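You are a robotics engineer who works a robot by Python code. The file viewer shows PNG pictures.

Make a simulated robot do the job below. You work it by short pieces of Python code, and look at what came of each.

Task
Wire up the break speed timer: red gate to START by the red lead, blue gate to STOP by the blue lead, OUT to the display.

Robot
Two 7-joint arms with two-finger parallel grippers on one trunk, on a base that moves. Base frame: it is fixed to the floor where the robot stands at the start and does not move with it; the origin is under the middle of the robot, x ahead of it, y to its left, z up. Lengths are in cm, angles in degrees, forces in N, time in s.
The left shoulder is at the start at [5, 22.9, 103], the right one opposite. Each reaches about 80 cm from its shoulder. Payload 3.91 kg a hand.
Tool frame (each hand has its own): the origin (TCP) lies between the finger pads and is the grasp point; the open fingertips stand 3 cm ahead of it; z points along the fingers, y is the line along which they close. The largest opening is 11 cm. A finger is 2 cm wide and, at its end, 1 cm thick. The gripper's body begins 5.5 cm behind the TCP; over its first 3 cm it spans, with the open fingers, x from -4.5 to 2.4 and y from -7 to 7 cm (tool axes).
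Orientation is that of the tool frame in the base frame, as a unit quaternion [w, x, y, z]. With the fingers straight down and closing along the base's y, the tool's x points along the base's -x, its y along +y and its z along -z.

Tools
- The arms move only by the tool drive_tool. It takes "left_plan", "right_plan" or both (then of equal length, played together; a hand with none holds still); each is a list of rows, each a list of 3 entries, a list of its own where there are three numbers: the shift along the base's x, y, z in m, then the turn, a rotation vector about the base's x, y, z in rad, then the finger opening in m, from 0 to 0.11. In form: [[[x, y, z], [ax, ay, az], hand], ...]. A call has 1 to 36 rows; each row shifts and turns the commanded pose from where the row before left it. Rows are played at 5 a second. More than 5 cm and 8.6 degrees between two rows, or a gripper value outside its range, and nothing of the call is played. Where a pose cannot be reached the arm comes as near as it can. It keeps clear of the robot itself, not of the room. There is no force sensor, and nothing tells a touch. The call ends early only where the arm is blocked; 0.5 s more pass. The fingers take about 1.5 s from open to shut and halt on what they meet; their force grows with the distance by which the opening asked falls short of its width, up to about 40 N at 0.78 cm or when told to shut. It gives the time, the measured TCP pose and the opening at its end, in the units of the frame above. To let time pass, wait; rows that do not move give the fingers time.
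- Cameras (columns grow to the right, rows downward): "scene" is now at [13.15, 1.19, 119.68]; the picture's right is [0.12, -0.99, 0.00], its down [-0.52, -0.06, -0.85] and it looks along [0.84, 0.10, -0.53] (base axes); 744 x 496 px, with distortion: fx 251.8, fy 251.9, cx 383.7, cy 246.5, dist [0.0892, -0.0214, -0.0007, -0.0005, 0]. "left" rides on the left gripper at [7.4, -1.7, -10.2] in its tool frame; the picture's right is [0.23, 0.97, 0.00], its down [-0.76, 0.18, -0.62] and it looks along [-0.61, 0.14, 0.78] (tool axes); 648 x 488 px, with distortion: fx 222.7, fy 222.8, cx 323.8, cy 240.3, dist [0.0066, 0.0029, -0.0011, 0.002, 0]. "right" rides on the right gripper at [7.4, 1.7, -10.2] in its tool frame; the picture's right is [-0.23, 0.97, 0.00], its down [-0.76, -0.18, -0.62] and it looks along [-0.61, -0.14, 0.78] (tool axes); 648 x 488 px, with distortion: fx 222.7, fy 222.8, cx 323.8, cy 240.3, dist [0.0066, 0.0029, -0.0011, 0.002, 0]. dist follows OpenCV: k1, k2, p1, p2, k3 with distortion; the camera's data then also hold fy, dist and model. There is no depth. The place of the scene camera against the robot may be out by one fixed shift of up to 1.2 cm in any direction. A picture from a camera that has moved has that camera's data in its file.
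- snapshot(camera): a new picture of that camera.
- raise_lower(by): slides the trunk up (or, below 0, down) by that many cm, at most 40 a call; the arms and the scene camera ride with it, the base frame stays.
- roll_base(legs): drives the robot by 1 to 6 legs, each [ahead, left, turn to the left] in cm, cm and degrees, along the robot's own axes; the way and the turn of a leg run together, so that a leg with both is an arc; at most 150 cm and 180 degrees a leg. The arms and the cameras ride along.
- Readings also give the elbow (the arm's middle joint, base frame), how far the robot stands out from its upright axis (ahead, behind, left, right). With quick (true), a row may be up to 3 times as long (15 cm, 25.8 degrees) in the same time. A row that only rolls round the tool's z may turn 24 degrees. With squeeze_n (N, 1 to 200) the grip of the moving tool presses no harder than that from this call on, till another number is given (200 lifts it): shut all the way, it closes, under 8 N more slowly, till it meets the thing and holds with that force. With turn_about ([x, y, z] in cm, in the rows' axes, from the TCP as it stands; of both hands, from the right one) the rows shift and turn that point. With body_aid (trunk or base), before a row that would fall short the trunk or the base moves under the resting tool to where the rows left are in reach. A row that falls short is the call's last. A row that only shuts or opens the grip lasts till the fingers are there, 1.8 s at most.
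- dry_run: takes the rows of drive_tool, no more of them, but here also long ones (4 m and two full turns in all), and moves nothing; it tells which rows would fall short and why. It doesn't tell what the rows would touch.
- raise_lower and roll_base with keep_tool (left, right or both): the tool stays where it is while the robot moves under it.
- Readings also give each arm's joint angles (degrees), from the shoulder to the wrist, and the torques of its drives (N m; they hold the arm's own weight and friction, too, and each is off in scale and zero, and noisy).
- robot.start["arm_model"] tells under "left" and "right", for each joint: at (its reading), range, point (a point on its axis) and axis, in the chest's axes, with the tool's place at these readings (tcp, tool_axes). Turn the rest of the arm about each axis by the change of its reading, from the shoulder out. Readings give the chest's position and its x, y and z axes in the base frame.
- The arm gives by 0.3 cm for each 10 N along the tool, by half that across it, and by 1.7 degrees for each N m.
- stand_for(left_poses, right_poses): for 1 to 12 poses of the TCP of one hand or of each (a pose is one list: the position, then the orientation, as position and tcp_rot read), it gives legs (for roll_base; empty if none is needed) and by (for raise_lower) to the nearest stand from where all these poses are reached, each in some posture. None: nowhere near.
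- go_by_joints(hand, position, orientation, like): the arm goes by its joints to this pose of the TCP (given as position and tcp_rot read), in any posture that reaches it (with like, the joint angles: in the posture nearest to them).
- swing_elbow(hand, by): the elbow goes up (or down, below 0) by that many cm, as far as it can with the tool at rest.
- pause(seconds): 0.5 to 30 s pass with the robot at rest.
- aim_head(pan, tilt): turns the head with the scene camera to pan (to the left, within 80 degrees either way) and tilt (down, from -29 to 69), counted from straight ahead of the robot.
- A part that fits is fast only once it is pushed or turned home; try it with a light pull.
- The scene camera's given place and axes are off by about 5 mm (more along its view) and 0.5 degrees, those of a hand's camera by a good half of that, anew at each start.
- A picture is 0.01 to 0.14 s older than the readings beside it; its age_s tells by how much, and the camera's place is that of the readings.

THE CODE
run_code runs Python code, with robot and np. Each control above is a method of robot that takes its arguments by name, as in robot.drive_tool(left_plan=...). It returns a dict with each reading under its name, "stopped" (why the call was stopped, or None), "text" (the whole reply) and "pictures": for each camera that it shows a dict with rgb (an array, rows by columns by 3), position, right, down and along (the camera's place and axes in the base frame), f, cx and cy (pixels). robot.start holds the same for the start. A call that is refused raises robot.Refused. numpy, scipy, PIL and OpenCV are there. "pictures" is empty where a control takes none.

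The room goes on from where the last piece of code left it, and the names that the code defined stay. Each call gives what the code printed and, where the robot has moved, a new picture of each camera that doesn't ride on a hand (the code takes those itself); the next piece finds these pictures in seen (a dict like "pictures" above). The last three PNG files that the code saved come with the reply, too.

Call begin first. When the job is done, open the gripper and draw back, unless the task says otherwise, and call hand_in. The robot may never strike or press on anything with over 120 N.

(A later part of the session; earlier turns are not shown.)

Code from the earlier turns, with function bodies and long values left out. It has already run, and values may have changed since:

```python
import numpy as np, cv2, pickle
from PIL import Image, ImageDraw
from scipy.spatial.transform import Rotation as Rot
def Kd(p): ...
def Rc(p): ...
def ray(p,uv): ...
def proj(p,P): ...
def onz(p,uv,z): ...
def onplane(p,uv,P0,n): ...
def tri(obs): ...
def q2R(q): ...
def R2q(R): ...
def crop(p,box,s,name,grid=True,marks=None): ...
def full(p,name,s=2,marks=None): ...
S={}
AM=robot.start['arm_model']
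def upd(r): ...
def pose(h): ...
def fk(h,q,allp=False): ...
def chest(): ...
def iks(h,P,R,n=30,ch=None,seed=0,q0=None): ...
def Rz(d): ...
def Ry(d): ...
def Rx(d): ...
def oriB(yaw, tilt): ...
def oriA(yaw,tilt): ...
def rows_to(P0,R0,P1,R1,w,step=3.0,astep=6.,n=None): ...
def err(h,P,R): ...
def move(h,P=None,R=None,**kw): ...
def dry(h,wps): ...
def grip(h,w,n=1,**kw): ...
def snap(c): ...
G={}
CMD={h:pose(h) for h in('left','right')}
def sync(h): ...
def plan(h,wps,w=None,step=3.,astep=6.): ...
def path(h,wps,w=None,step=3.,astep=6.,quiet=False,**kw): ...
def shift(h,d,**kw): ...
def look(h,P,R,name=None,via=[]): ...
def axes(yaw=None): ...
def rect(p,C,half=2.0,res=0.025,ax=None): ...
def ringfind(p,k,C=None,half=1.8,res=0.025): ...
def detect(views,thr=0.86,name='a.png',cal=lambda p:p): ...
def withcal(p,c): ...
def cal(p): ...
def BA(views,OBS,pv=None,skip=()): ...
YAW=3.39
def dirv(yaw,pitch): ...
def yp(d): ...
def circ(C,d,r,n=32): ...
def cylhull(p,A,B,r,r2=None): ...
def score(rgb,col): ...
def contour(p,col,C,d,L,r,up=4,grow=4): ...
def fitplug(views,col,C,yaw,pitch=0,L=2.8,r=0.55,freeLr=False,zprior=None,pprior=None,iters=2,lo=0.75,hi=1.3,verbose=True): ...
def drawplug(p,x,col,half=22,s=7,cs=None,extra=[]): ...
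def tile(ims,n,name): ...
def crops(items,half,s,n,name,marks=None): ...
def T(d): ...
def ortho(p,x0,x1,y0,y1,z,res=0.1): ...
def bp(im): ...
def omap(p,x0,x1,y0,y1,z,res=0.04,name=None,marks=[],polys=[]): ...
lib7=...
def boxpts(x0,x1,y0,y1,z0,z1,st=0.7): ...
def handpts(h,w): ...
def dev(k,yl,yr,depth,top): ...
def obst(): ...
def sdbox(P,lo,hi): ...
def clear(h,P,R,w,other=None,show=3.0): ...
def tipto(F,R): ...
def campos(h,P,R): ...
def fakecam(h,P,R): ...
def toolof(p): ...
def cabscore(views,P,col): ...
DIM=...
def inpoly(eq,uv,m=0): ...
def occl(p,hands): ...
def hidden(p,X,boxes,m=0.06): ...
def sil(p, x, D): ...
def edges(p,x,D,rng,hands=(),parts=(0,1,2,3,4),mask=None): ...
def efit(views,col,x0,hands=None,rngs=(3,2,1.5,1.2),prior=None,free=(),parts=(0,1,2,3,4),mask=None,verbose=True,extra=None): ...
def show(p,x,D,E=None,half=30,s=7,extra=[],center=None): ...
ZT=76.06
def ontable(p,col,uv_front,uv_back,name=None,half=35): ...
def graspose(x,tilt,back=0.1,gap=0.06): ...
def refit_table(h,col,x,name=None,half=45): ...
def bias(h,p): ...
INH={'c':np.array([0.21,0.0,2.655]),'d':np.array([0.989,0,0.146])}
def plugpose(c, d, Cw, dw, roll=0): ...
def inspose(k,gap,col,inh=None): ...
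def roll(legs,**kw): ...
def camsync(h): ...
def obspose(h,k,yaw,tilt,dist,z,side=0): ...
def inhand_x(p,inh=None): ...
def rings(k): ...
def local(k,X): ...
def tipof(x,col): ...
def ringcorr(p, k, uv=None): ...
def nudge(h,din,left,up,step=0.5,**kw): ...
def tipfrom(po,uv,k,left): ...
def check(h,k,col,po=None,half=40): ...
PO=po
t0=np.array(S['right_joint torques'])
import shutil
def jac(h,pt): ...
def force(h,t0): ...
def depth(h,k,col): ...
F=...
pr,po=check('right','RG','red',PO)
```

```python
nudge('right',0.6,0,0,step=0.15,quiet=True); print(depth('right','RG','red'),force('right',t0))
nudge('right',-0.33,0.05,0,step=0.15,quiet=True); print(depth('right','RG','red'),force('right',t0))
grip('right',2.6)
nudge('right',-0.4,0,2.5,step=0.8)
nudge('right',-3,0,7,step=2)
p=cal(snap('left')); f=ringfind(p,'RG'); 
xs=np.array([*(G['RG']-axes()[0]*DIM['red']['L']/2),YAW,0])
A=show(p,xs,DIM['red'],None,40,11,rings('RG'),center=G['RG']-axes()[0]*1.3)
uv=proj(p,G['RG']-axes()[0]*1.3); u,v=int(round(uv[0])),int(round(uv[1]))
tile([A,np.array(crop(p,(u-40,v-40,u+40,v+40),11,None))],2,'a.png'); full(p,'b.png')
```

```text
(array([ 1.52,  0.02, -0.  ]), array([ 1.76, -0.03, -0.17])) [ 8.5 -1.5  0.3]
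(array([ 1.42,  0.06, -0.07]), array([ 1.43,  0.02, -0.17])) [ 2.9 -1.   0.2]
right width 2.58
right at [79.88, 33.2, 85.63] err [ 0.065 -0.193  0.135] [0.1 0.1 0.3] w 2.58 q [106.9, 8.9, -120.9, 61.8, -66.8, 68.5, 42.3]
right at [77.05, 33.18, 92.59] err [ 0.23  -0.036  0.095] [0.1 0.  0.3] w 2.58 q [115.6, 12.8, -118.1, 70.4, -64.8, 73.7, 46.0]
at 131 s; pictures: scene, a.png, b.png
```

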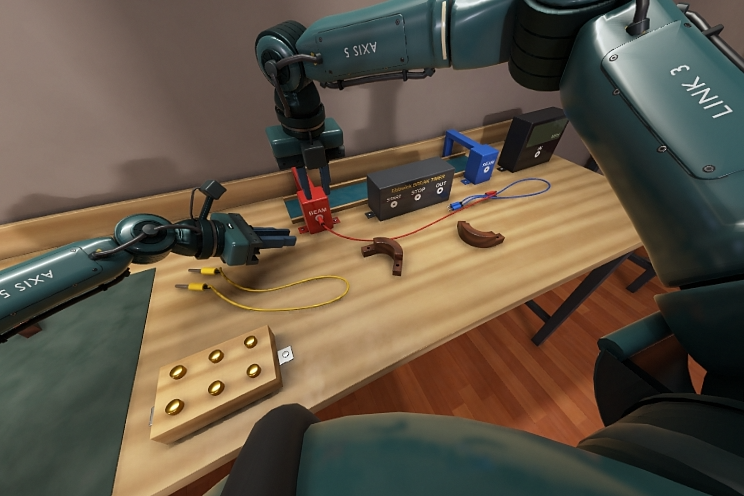

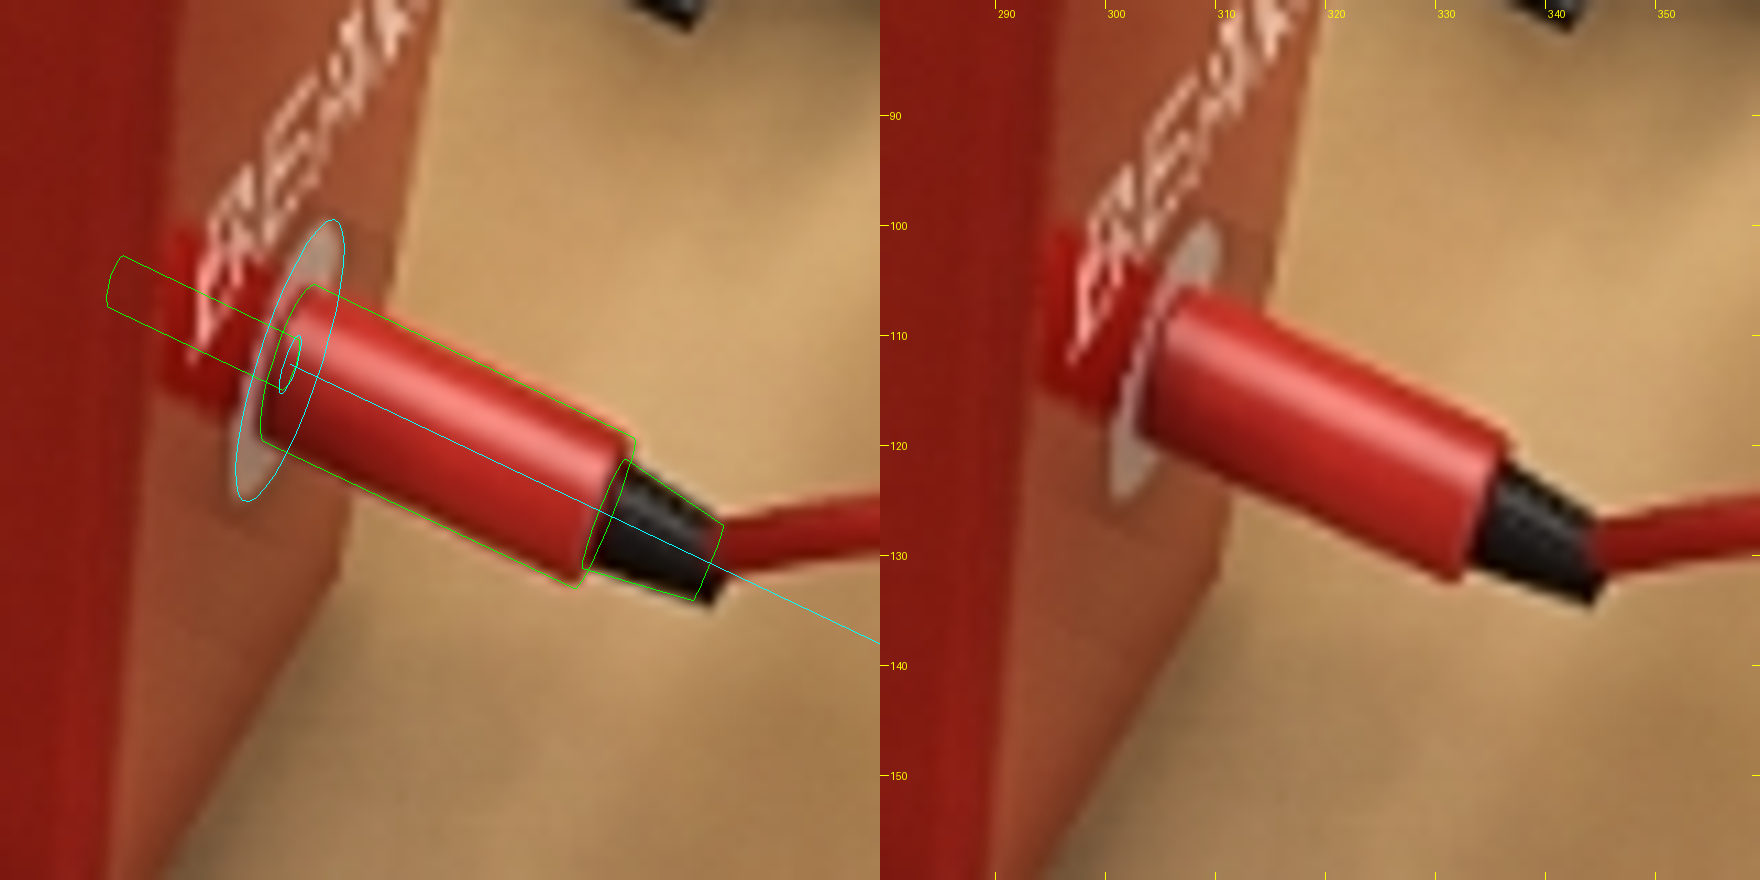

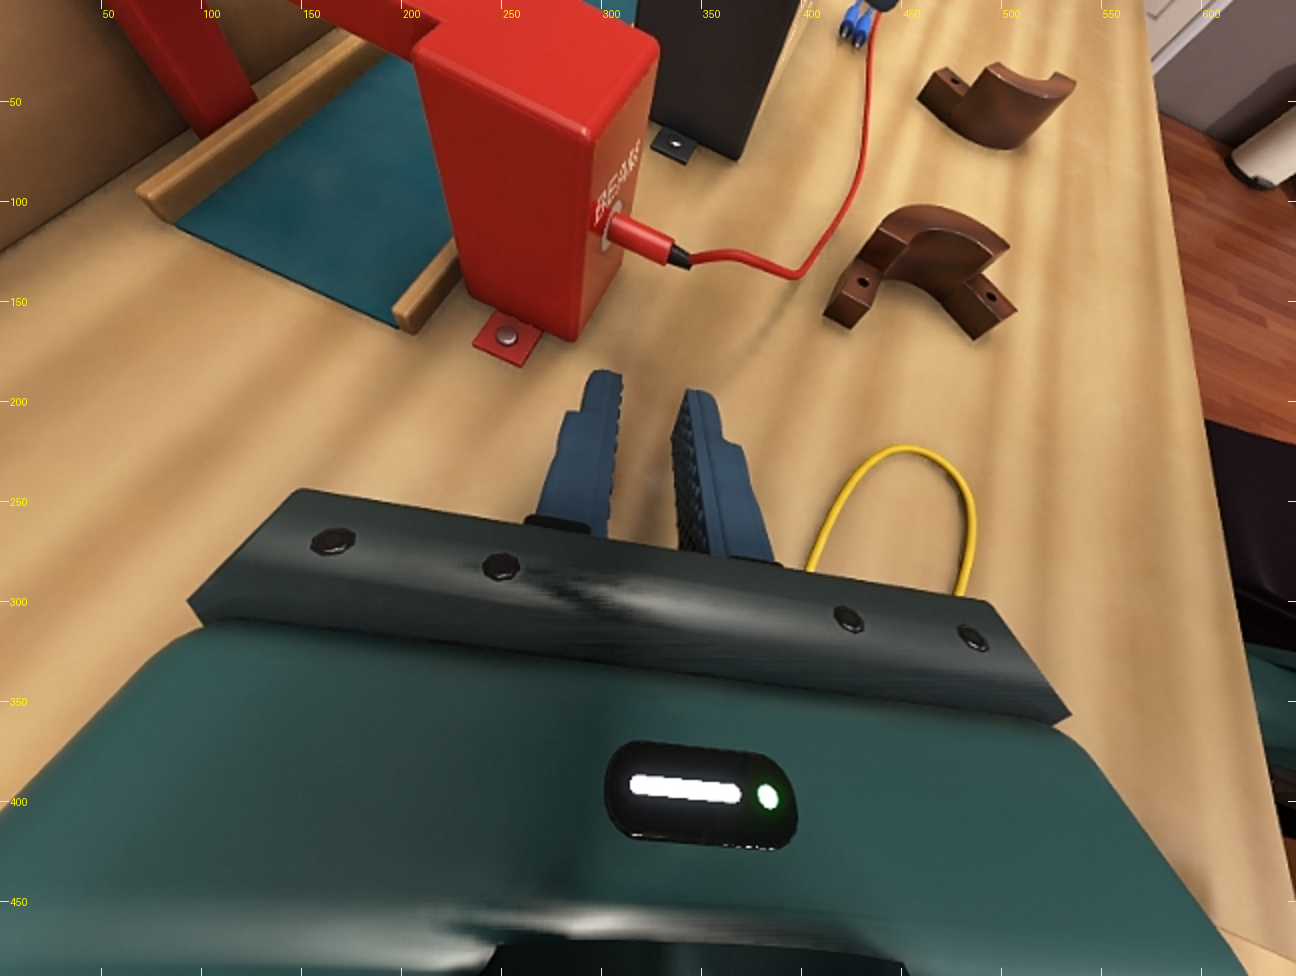

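```python
path('left',[((75,48,88),None),((68,56,98),oriB(-55,50))])
path('right',[((72,20,96),oriB(10,25)),((72,8,94),oriB(10,35))])
roll([[0,-19,0]])
upd(robot.aim_head(pan=-15,tilt=45))
p1=cal(snap('right')); full(p1,'a.png'); print(CMD['right'])
omap(p1,66,86,-38,4,76.5,0.03,'b.png');
```

```text
left at [68.03, 56.03, 97.95] err [ 0.03  0.03 -0.05] [-0.1 -0.1 -0.1] w 1.99 q [106.4, 65.1, -96.0, 116.6, -76.3, 44.8, -4.6]
right at [72.2, 8.02, 94.02] err [0.2  0.02 0.02] [ 0.  -0.   0.2] w 2.58 q [127.4, 67.4, -122.8, 109.7, -94.8, 57.2, 33.4]
base [20.6, 21.11, -0.3] chest [20.12, 21.02, 103.02]
(array([ 71.914, -11.052,  94.028]), array([[ 0.807,  0.176,  0.564],
       [ 0.143, -0.984,  0.103],
       [ 0.573, -0.002, -0.819]]))
at 139 s; pictures: scene, a.png, b.png
```

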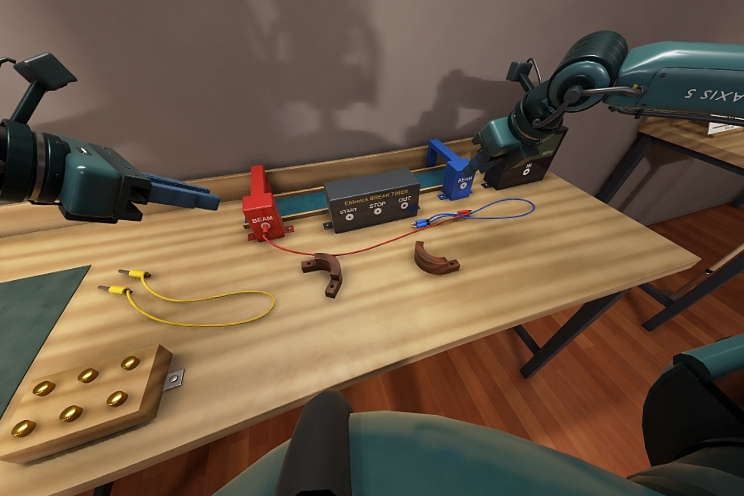

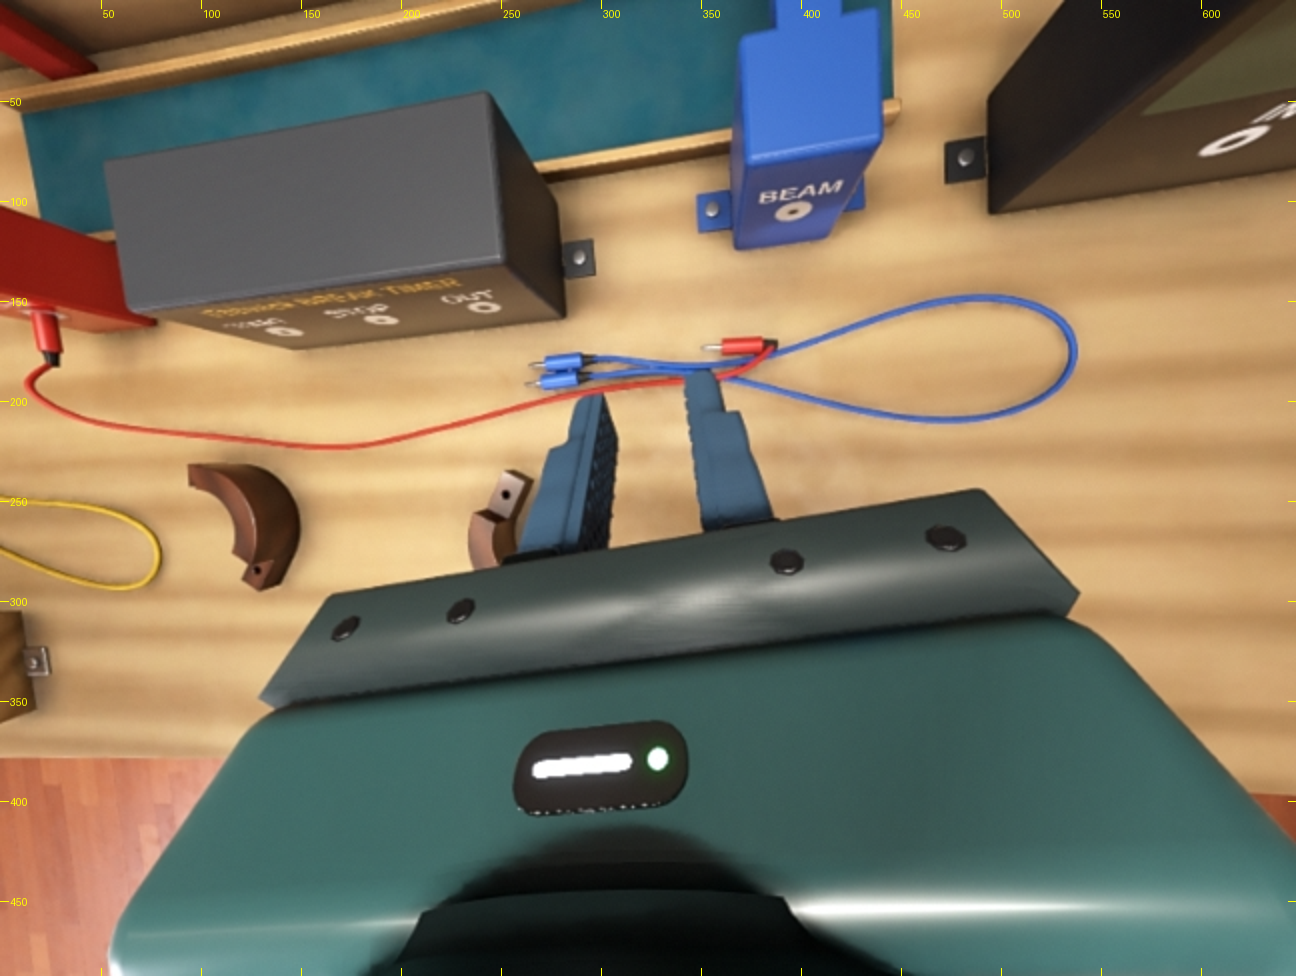

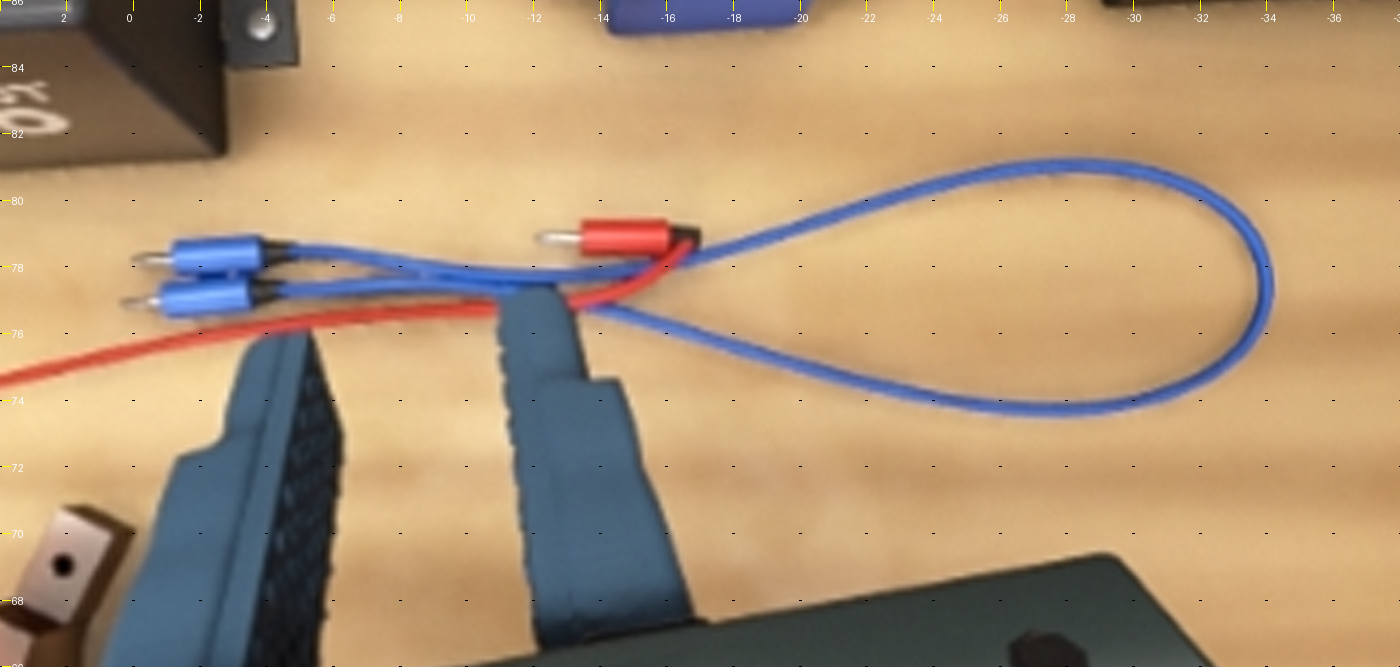

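```python
move('right',(72,-10,88),oriB(8,55)); p2=cal(snap('right'))
move('right',(74,-16,90),oriB(85,20)); p3=cal(snap('right'))
tile([p2['rgb'][:300],p3['rgb'][:300]],1,'a.png'); im=Image.open('a.png'); im.resize((im.width*2,im.height*2),Image.BICUBIC).save('a.png')
def cab(views,col,ys,x0,x1,z1=80):
    for y_ in ys:
        X,Z=np.meshgrid(np.arange(x0,x1,.05),np.arange(76,z1,.05)); P=np.stack([X.ravel(),np.full(X.size,y_),Z.ravel()],1)
        s=cabscore(views,P,col); print(col,P[s.argmax()],round(float(s.max()),2))
cab([p1,p2,p3],'red',[6,4,2,0,-2,-4,-6,-8,-10,-11],72,78)
```

```text
right at [71.82, -9.87, 87.95] err [-0.18  0.13 -0.05] [-0.   0.1 -0.3] w 2.58 q [111.7, 74.9, -122.3, 121.5, -140.8, 40.4, 65.3]
right at [73.97, -16.04, 89.98] err [-0.03 -0.04 -0.02] [ 0.1 -0.1  0.1] w 2.58 q [110.5, 54.3, -115.2, 67.8, -56.3, 81.9, -76.7]
red [74.2  6.  76.1] 0.41
red [74.65  4.   76.  ] 0.33
red [74.95  2.   76.5 ] 0.86
red [75.4   0.   76.45] 0.74
red [75.65 -2.   78.1 ] 0.17
red [76.1  -4.   76.85] 0.24
red [76.4 -6.  76.4] 1.07
red [76.5 -8.  77.1] 1.21
red [ 76.5  -10.    77.65] 0.99
red [ 76.45 -11.    79.3 ] 0.02
at 143 s; pictures: scene, a.png
```

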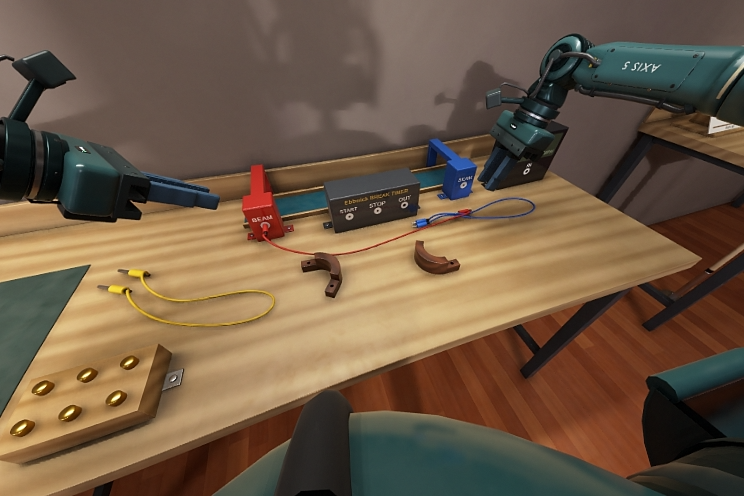

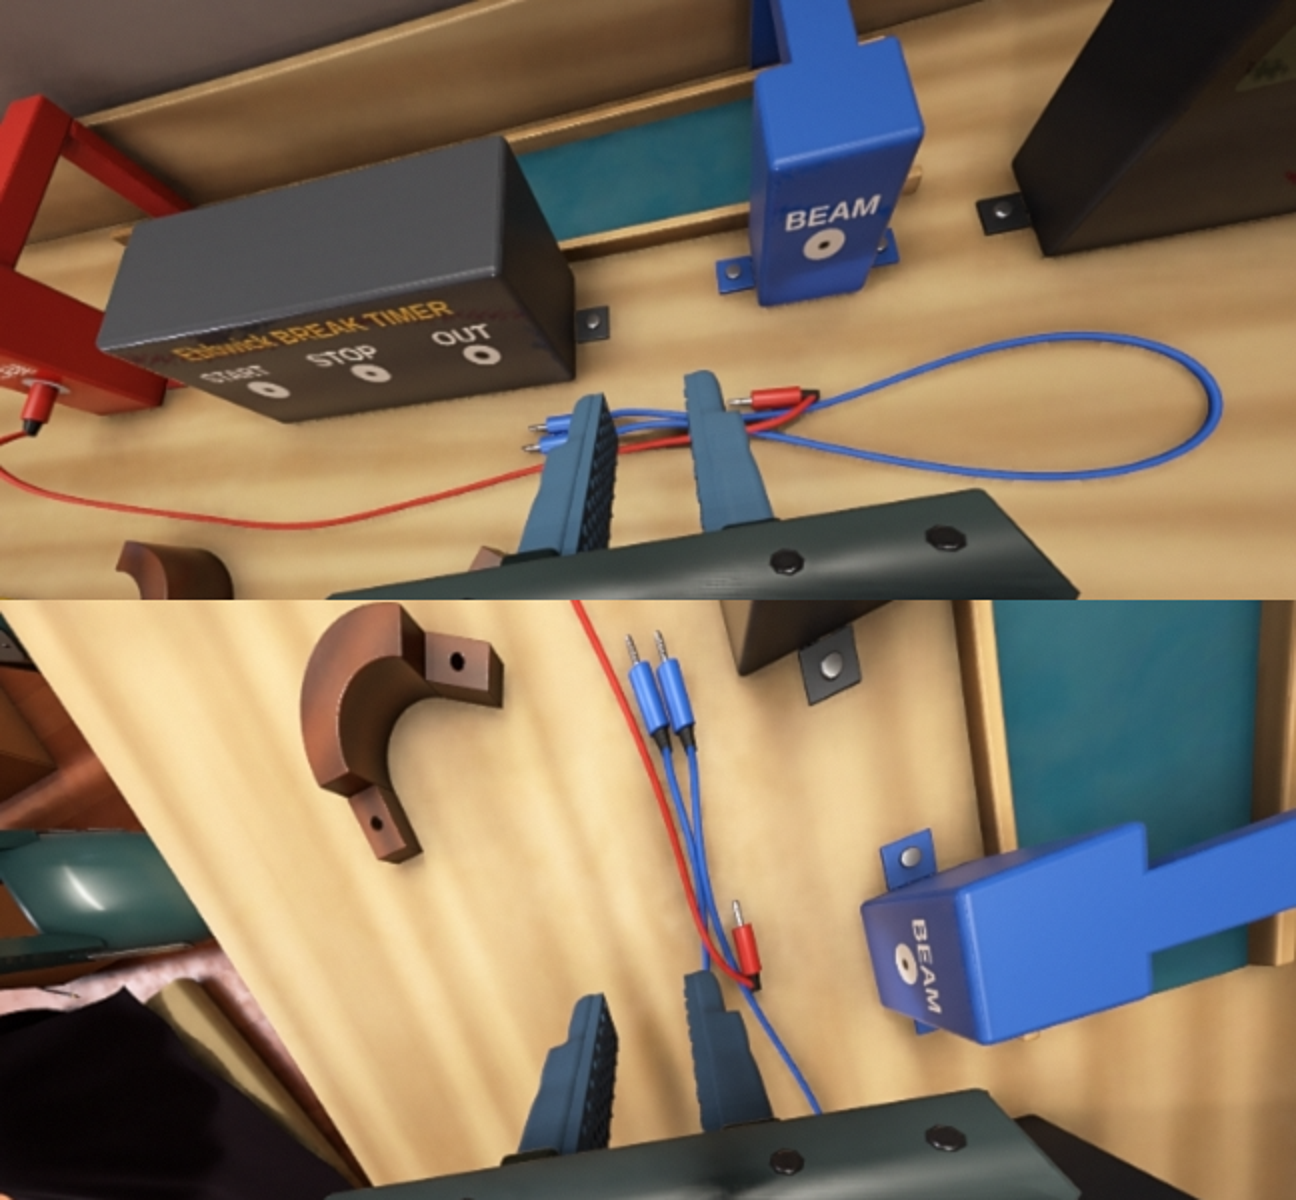

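```python
fc=fakecam('right',np.zeros(3),np.eye(3))
for uv in [(166,297),(493,244),(130,348),(539,297),(137,355),(513,307),(545,312)]:
    print(uv,onz(fc,uv,-5.5),onplane(fc,uv,(2.4,0,0),(1,0,0)))
move('right',(70,2,90),oriB(80,22)); p4=cal(snap('right')); full(p4,'a.png')
omap(p4,60,84,-8,36,76.25,0.04,'b.png');
cab([p1,p2,p4],'red',[16,14,12,10,8,6,4,2,0],70,78,78.5)
```

```text
(166, 297) [ 2.058 -5.701 -5.5  ] [ 2.4   -5.228 -5.835]
(493, 244) [ 2.037  5.738 -5.5  ] [ 2.4    5.471 -5.854]
(130, 348) [ -1.027 -10.051  -5.5  ] [ 2.4   -5.273 -7.633]
(539, 297) [-1.117  7.944 -5.5  ] [ 2.4    5.401 -7.666]
(137, 355) [ -1.739 -10.268  -5.5  ] [ 2.4   -4.846 -7.876]
(513, 307) [-1.591  7.198 -5.5  ] [ 2.4    4.794 -7.829]
(545, 312) [-2.226  8.495 -5.5  ] [ 2.4    5.27  -8.022]
right at [70.02, 1.88, 89.95] err [ 0.02 -0.12 -0.05] [ 0.2 -0.2  0.3] w 2.58 q [114.4, 48.0, -115.6, 95.1, -59.7, 64.8, -42.5]
red [72.65 16.   76.1 ] 0.88
red [72.7  14.   76.15] 0.7
red [72.95 12.   76.25] 0.7
red [73.35 10.   76.05] 0.64
red [73.75  8.   76.2 ] 0.69
red [74.2   6.   76.05] 0.82
red [74.6  4.  76.2] 0.69
red [75.05  2.   76.15] 0.68
red [75.5   0.   76.25] 0.72
at 146 s; pictures: scene, a.png, b.png
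```

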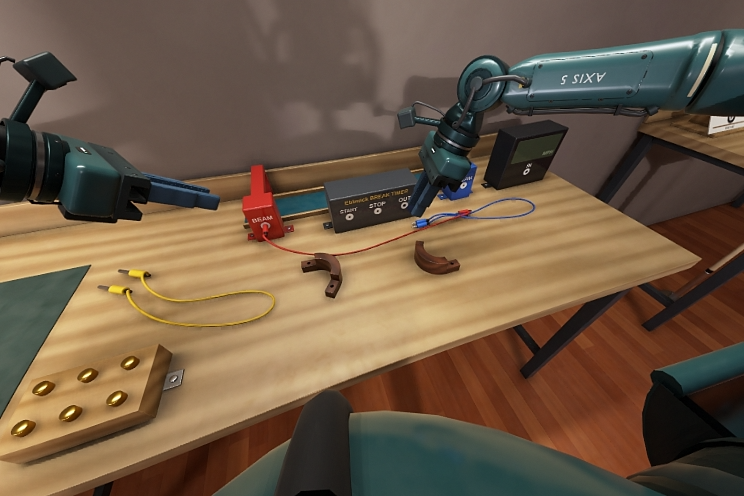

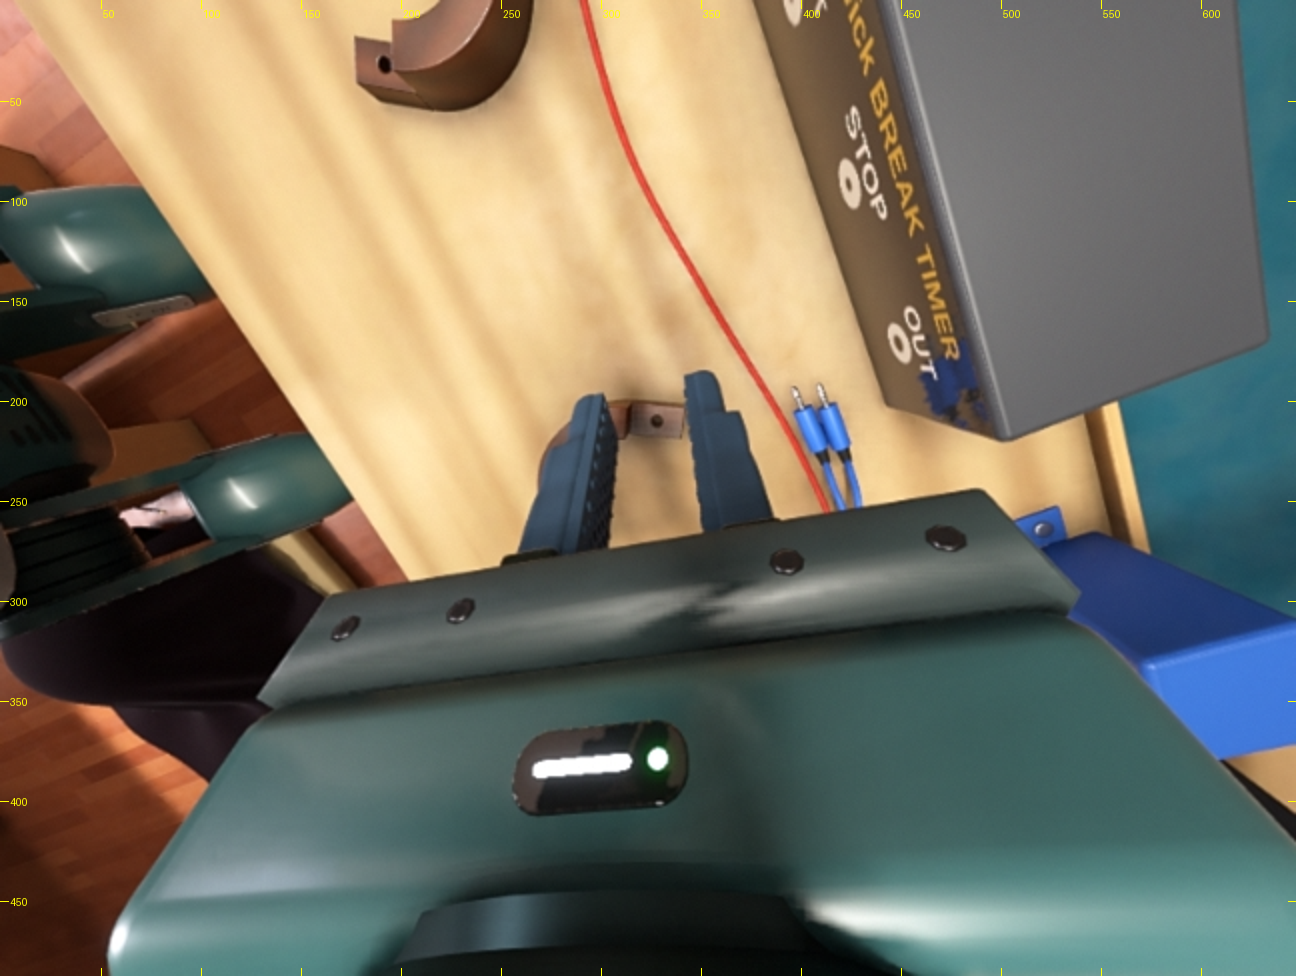

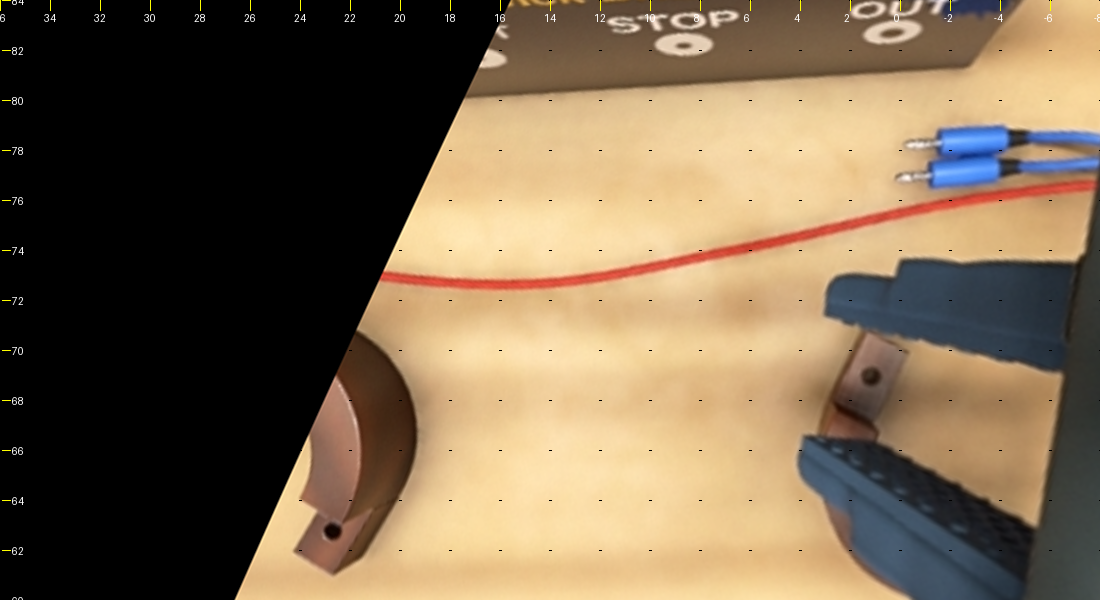

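```python
lib7=lib7.replace('boxpts(-2.6,2.6,-7,7,-11.5,-5.5)','boxpts(-2.6,2.6,-max(6,w/2+1.7),max(6,w/2+1.7),-11.5,-5.5)'); open('lib7.py','w').write(lib7); exec(lib7)
R=oriB(93.4,2); F=np.array([73.9,5,ZT+0.04])
print(clear('right',tipto(F,R),R,2.4))
path('right',[(tipto(F+[-1,0,8],R),R),(tipto(F+[0,0,2.5],R),R)],w=2.4,step=2)
p=cal(snap('right')); e=bias('right',p); e=0.6*e+0.4*(pose('right')[0]-CMD['right'][0])
path('right',[(tipto(F,R)-e,R)],step=0.6)
p=cal(snap('right')); bias('right',p); print(toolof(p)[0],S['right_joint torques']); A=np.array(crop(p,(240,110,420,270),5,None))
grip('right',0.1)
p=cal(snap('right')); B=np.array(crop(p,(240,110,420,270),5,None)); tile([A,B],2,'a.png')
```

```text
[(0.01, 'tips', 'table'), (0.07, 'fing', 'C2'), (0.76, 'tips', 'C2'), (0.84, 'body', 'timer'), (1.8, 'fing', 'table')]
right at [73.85, 4.85, 81.62] err [-0.056 -0.045  0.022] [ 0.4 -0.  -0.1] w 2.47 q [106.5, 27.5, -121.3, 80.0, -68.6, 68.9, -49.2]
right cam-implied minus commanded [-0.137 -0.115 -0.107] [ 0.11  0.08 -0.06]
right at [73.97, 4.97, 79.14] err [-0.041 -0.013 -0.014] [ 0.3 -0.  -0.2] w 2.47 q [103.9, 26.9, -121.9, 79.3, -70.1, 66.5, -48.9]
right cam-implied minus commanded [-0.171 -0.09  -0.   ] [ 0.24 -0.02 -0.04]
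[73.84   4.893 79.154] [16.16, -0.61, 5.02, -2.0, -0.03, -0.11, 0.0]
right width 0.33
at 150 s; pictures: scene, a.png
```

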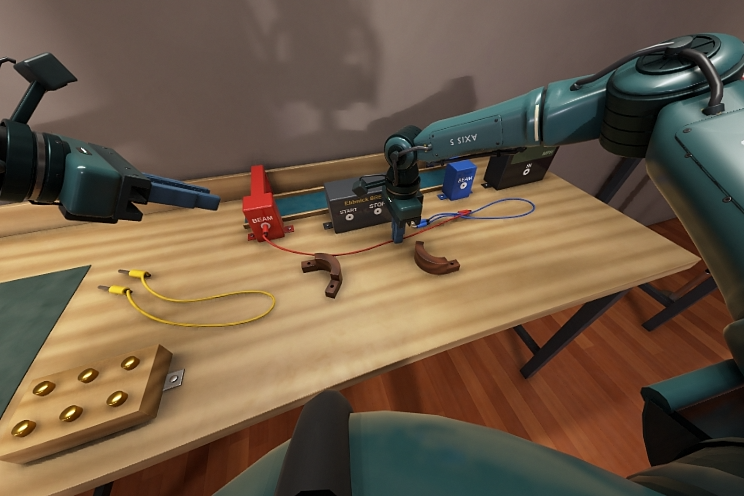

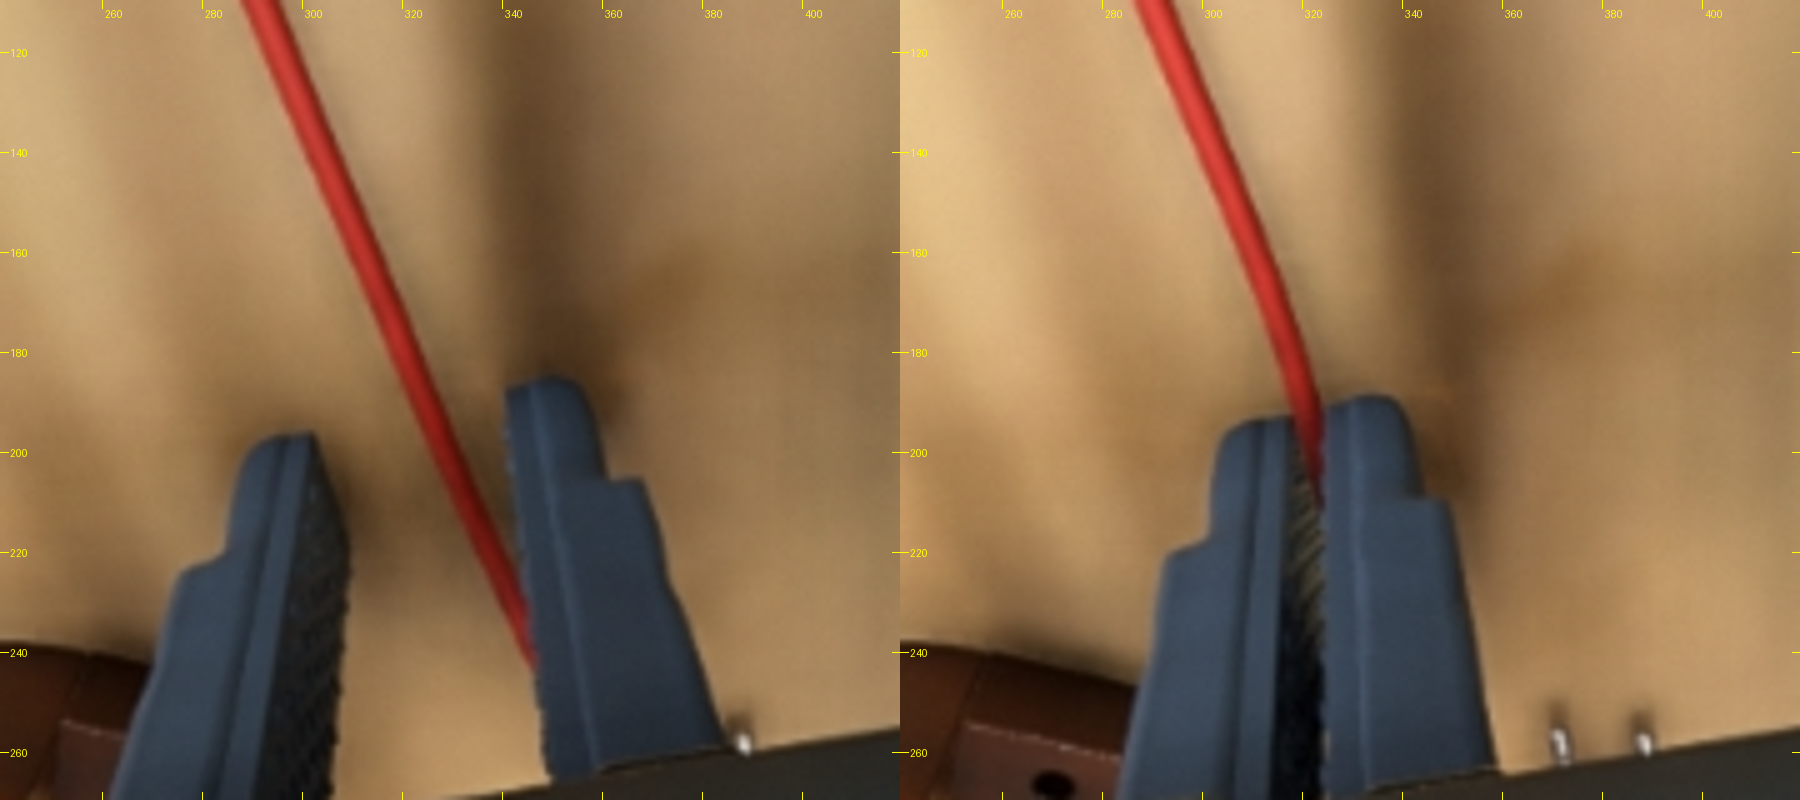

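```python
path('right',[(tipto((73.5,6,84),R),R),(tipto((73.5,9.5,92),R),R)],step=1.2)
PS=snap('scene'); crop(PS,(220,130,560,300),5,'a.png')
path('right',[(tipto((73,13.5,100),R),R)],step=1.0)
upd(robot.pause(seconds=1))
PS=snap('scene'); crop(PS,(220,110,560,300),5,'b.png')
```

```text
right at [73.59, 9.28, 94.96] err [ 0.084 -0.115 -0.038] [ 0.2 -0.1 -0.2] w 0.33 q [117.2, 22.0, -113.9, 75.1, -60.8, 83.4, -47.2]
right at [72.99, 13.25, 102.99] err [-0.016 -0.145 -0.008] [ 0.3 -0.  -0.2] w 0.33 q [122.7, 14.4, -110.4, 65.3, -55.2, 92.2, -47.3]
at 157 s; pictures: scene, a.png, b.png
```

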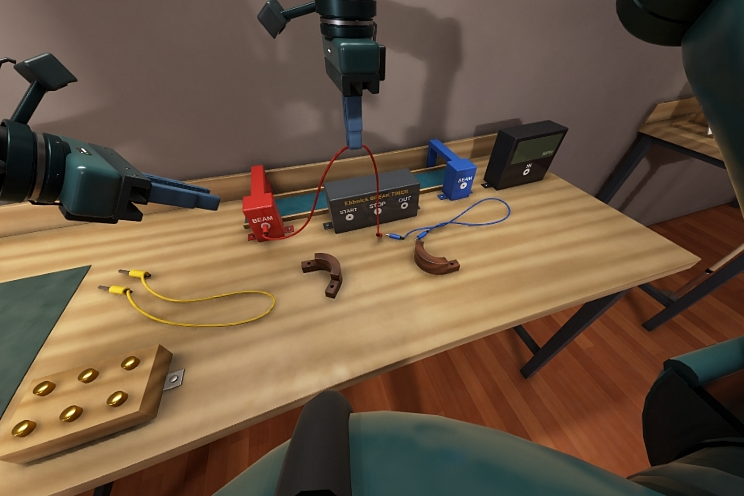

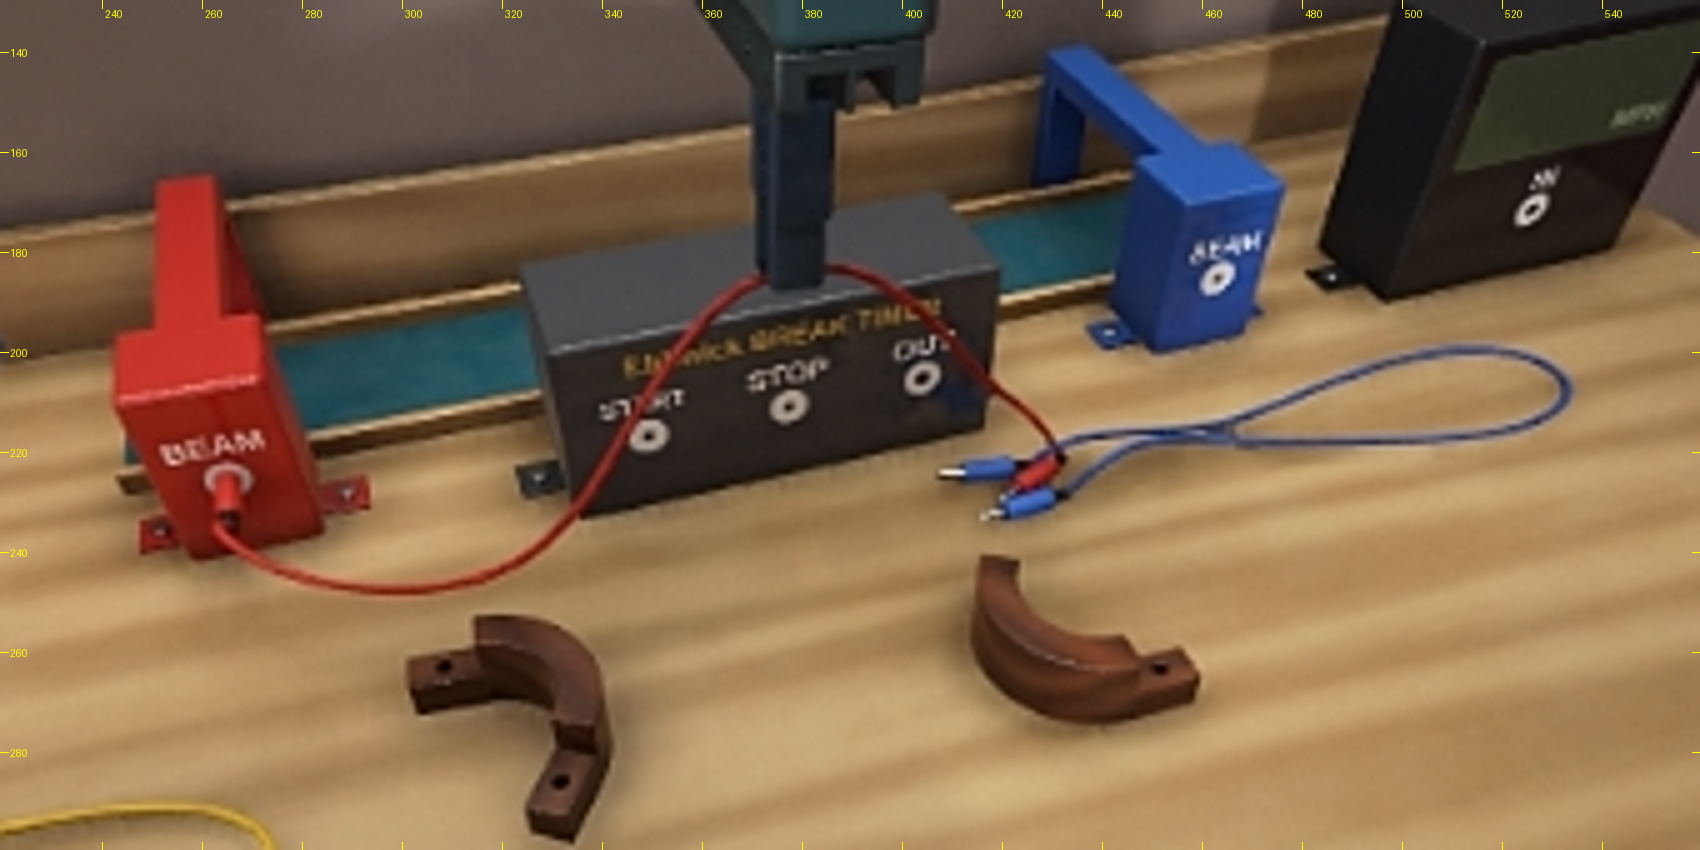

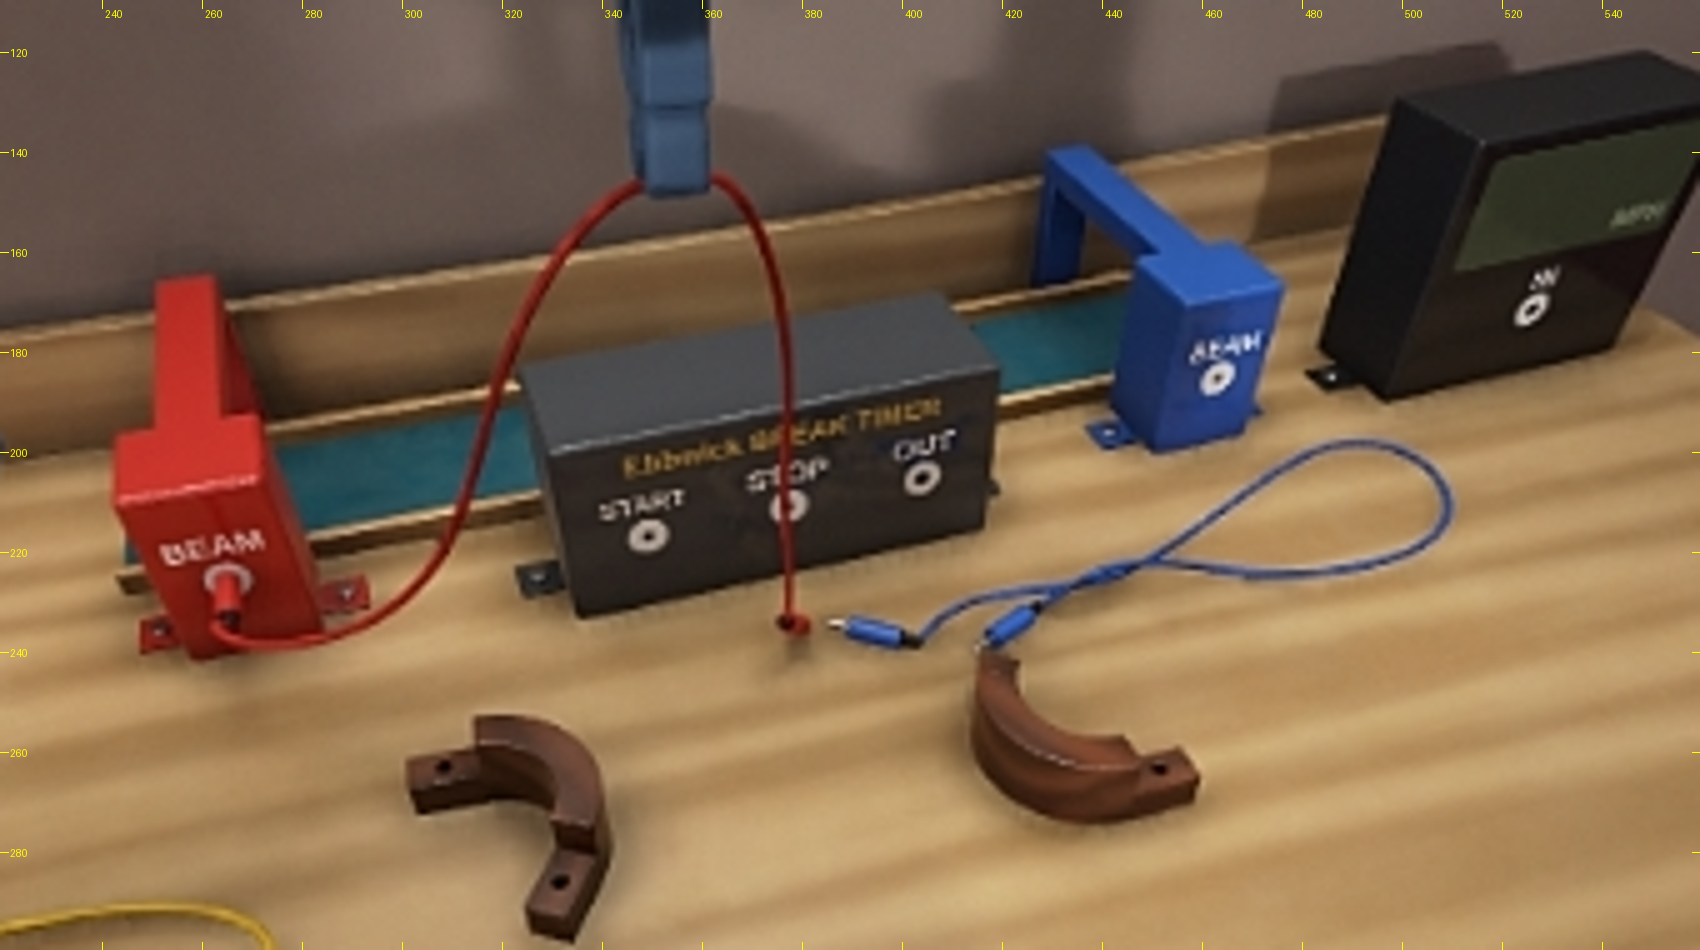

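```python
move('left',(64,54,100),oriB(-50,50))
path('right',[(tipto((67.5,17,98),R),R)],step=1.0)
PS=snap('scene'); crop(PS,(200,110,500,320),4,'a.png')
path('right',[(tipto((63,21.5,92),R),R),(tipto((60,24.5,84),R),R)],step=1.0)
upd(robot.pause(seconds=0.5))
PS=snap('scene'); crop(PS,(180,130,480,340),5,'b.png')
```

```text
left at [64.15, 54.2, 99.92] err [ 0.15  0.2  -0.08] [-0.3 -0.2  0. ] w 1.99 q [107.8, 89.5, -90.7, 111.9, -60.2, 60.7, -29.3]
right at [67.33, 16.89, 100.98] err [-0.176 -0.005 -0.018] [ 0.2 -0.1 -0.2] w 0.33 q [124.7, 16.0, -109.0, 80.9, -54.8, 86.4, -35.0]
right at [59.97, 24.32, 86.8] err [-0.036 -0.075 -0.198] [ 0.3 -0.  -0.2] w 0.33 q [118.0, 6.4, -115.5, 97.6, -62.4, 64.7, -14.6]
at 167 s; pictures: scene, a.png, b.png
```

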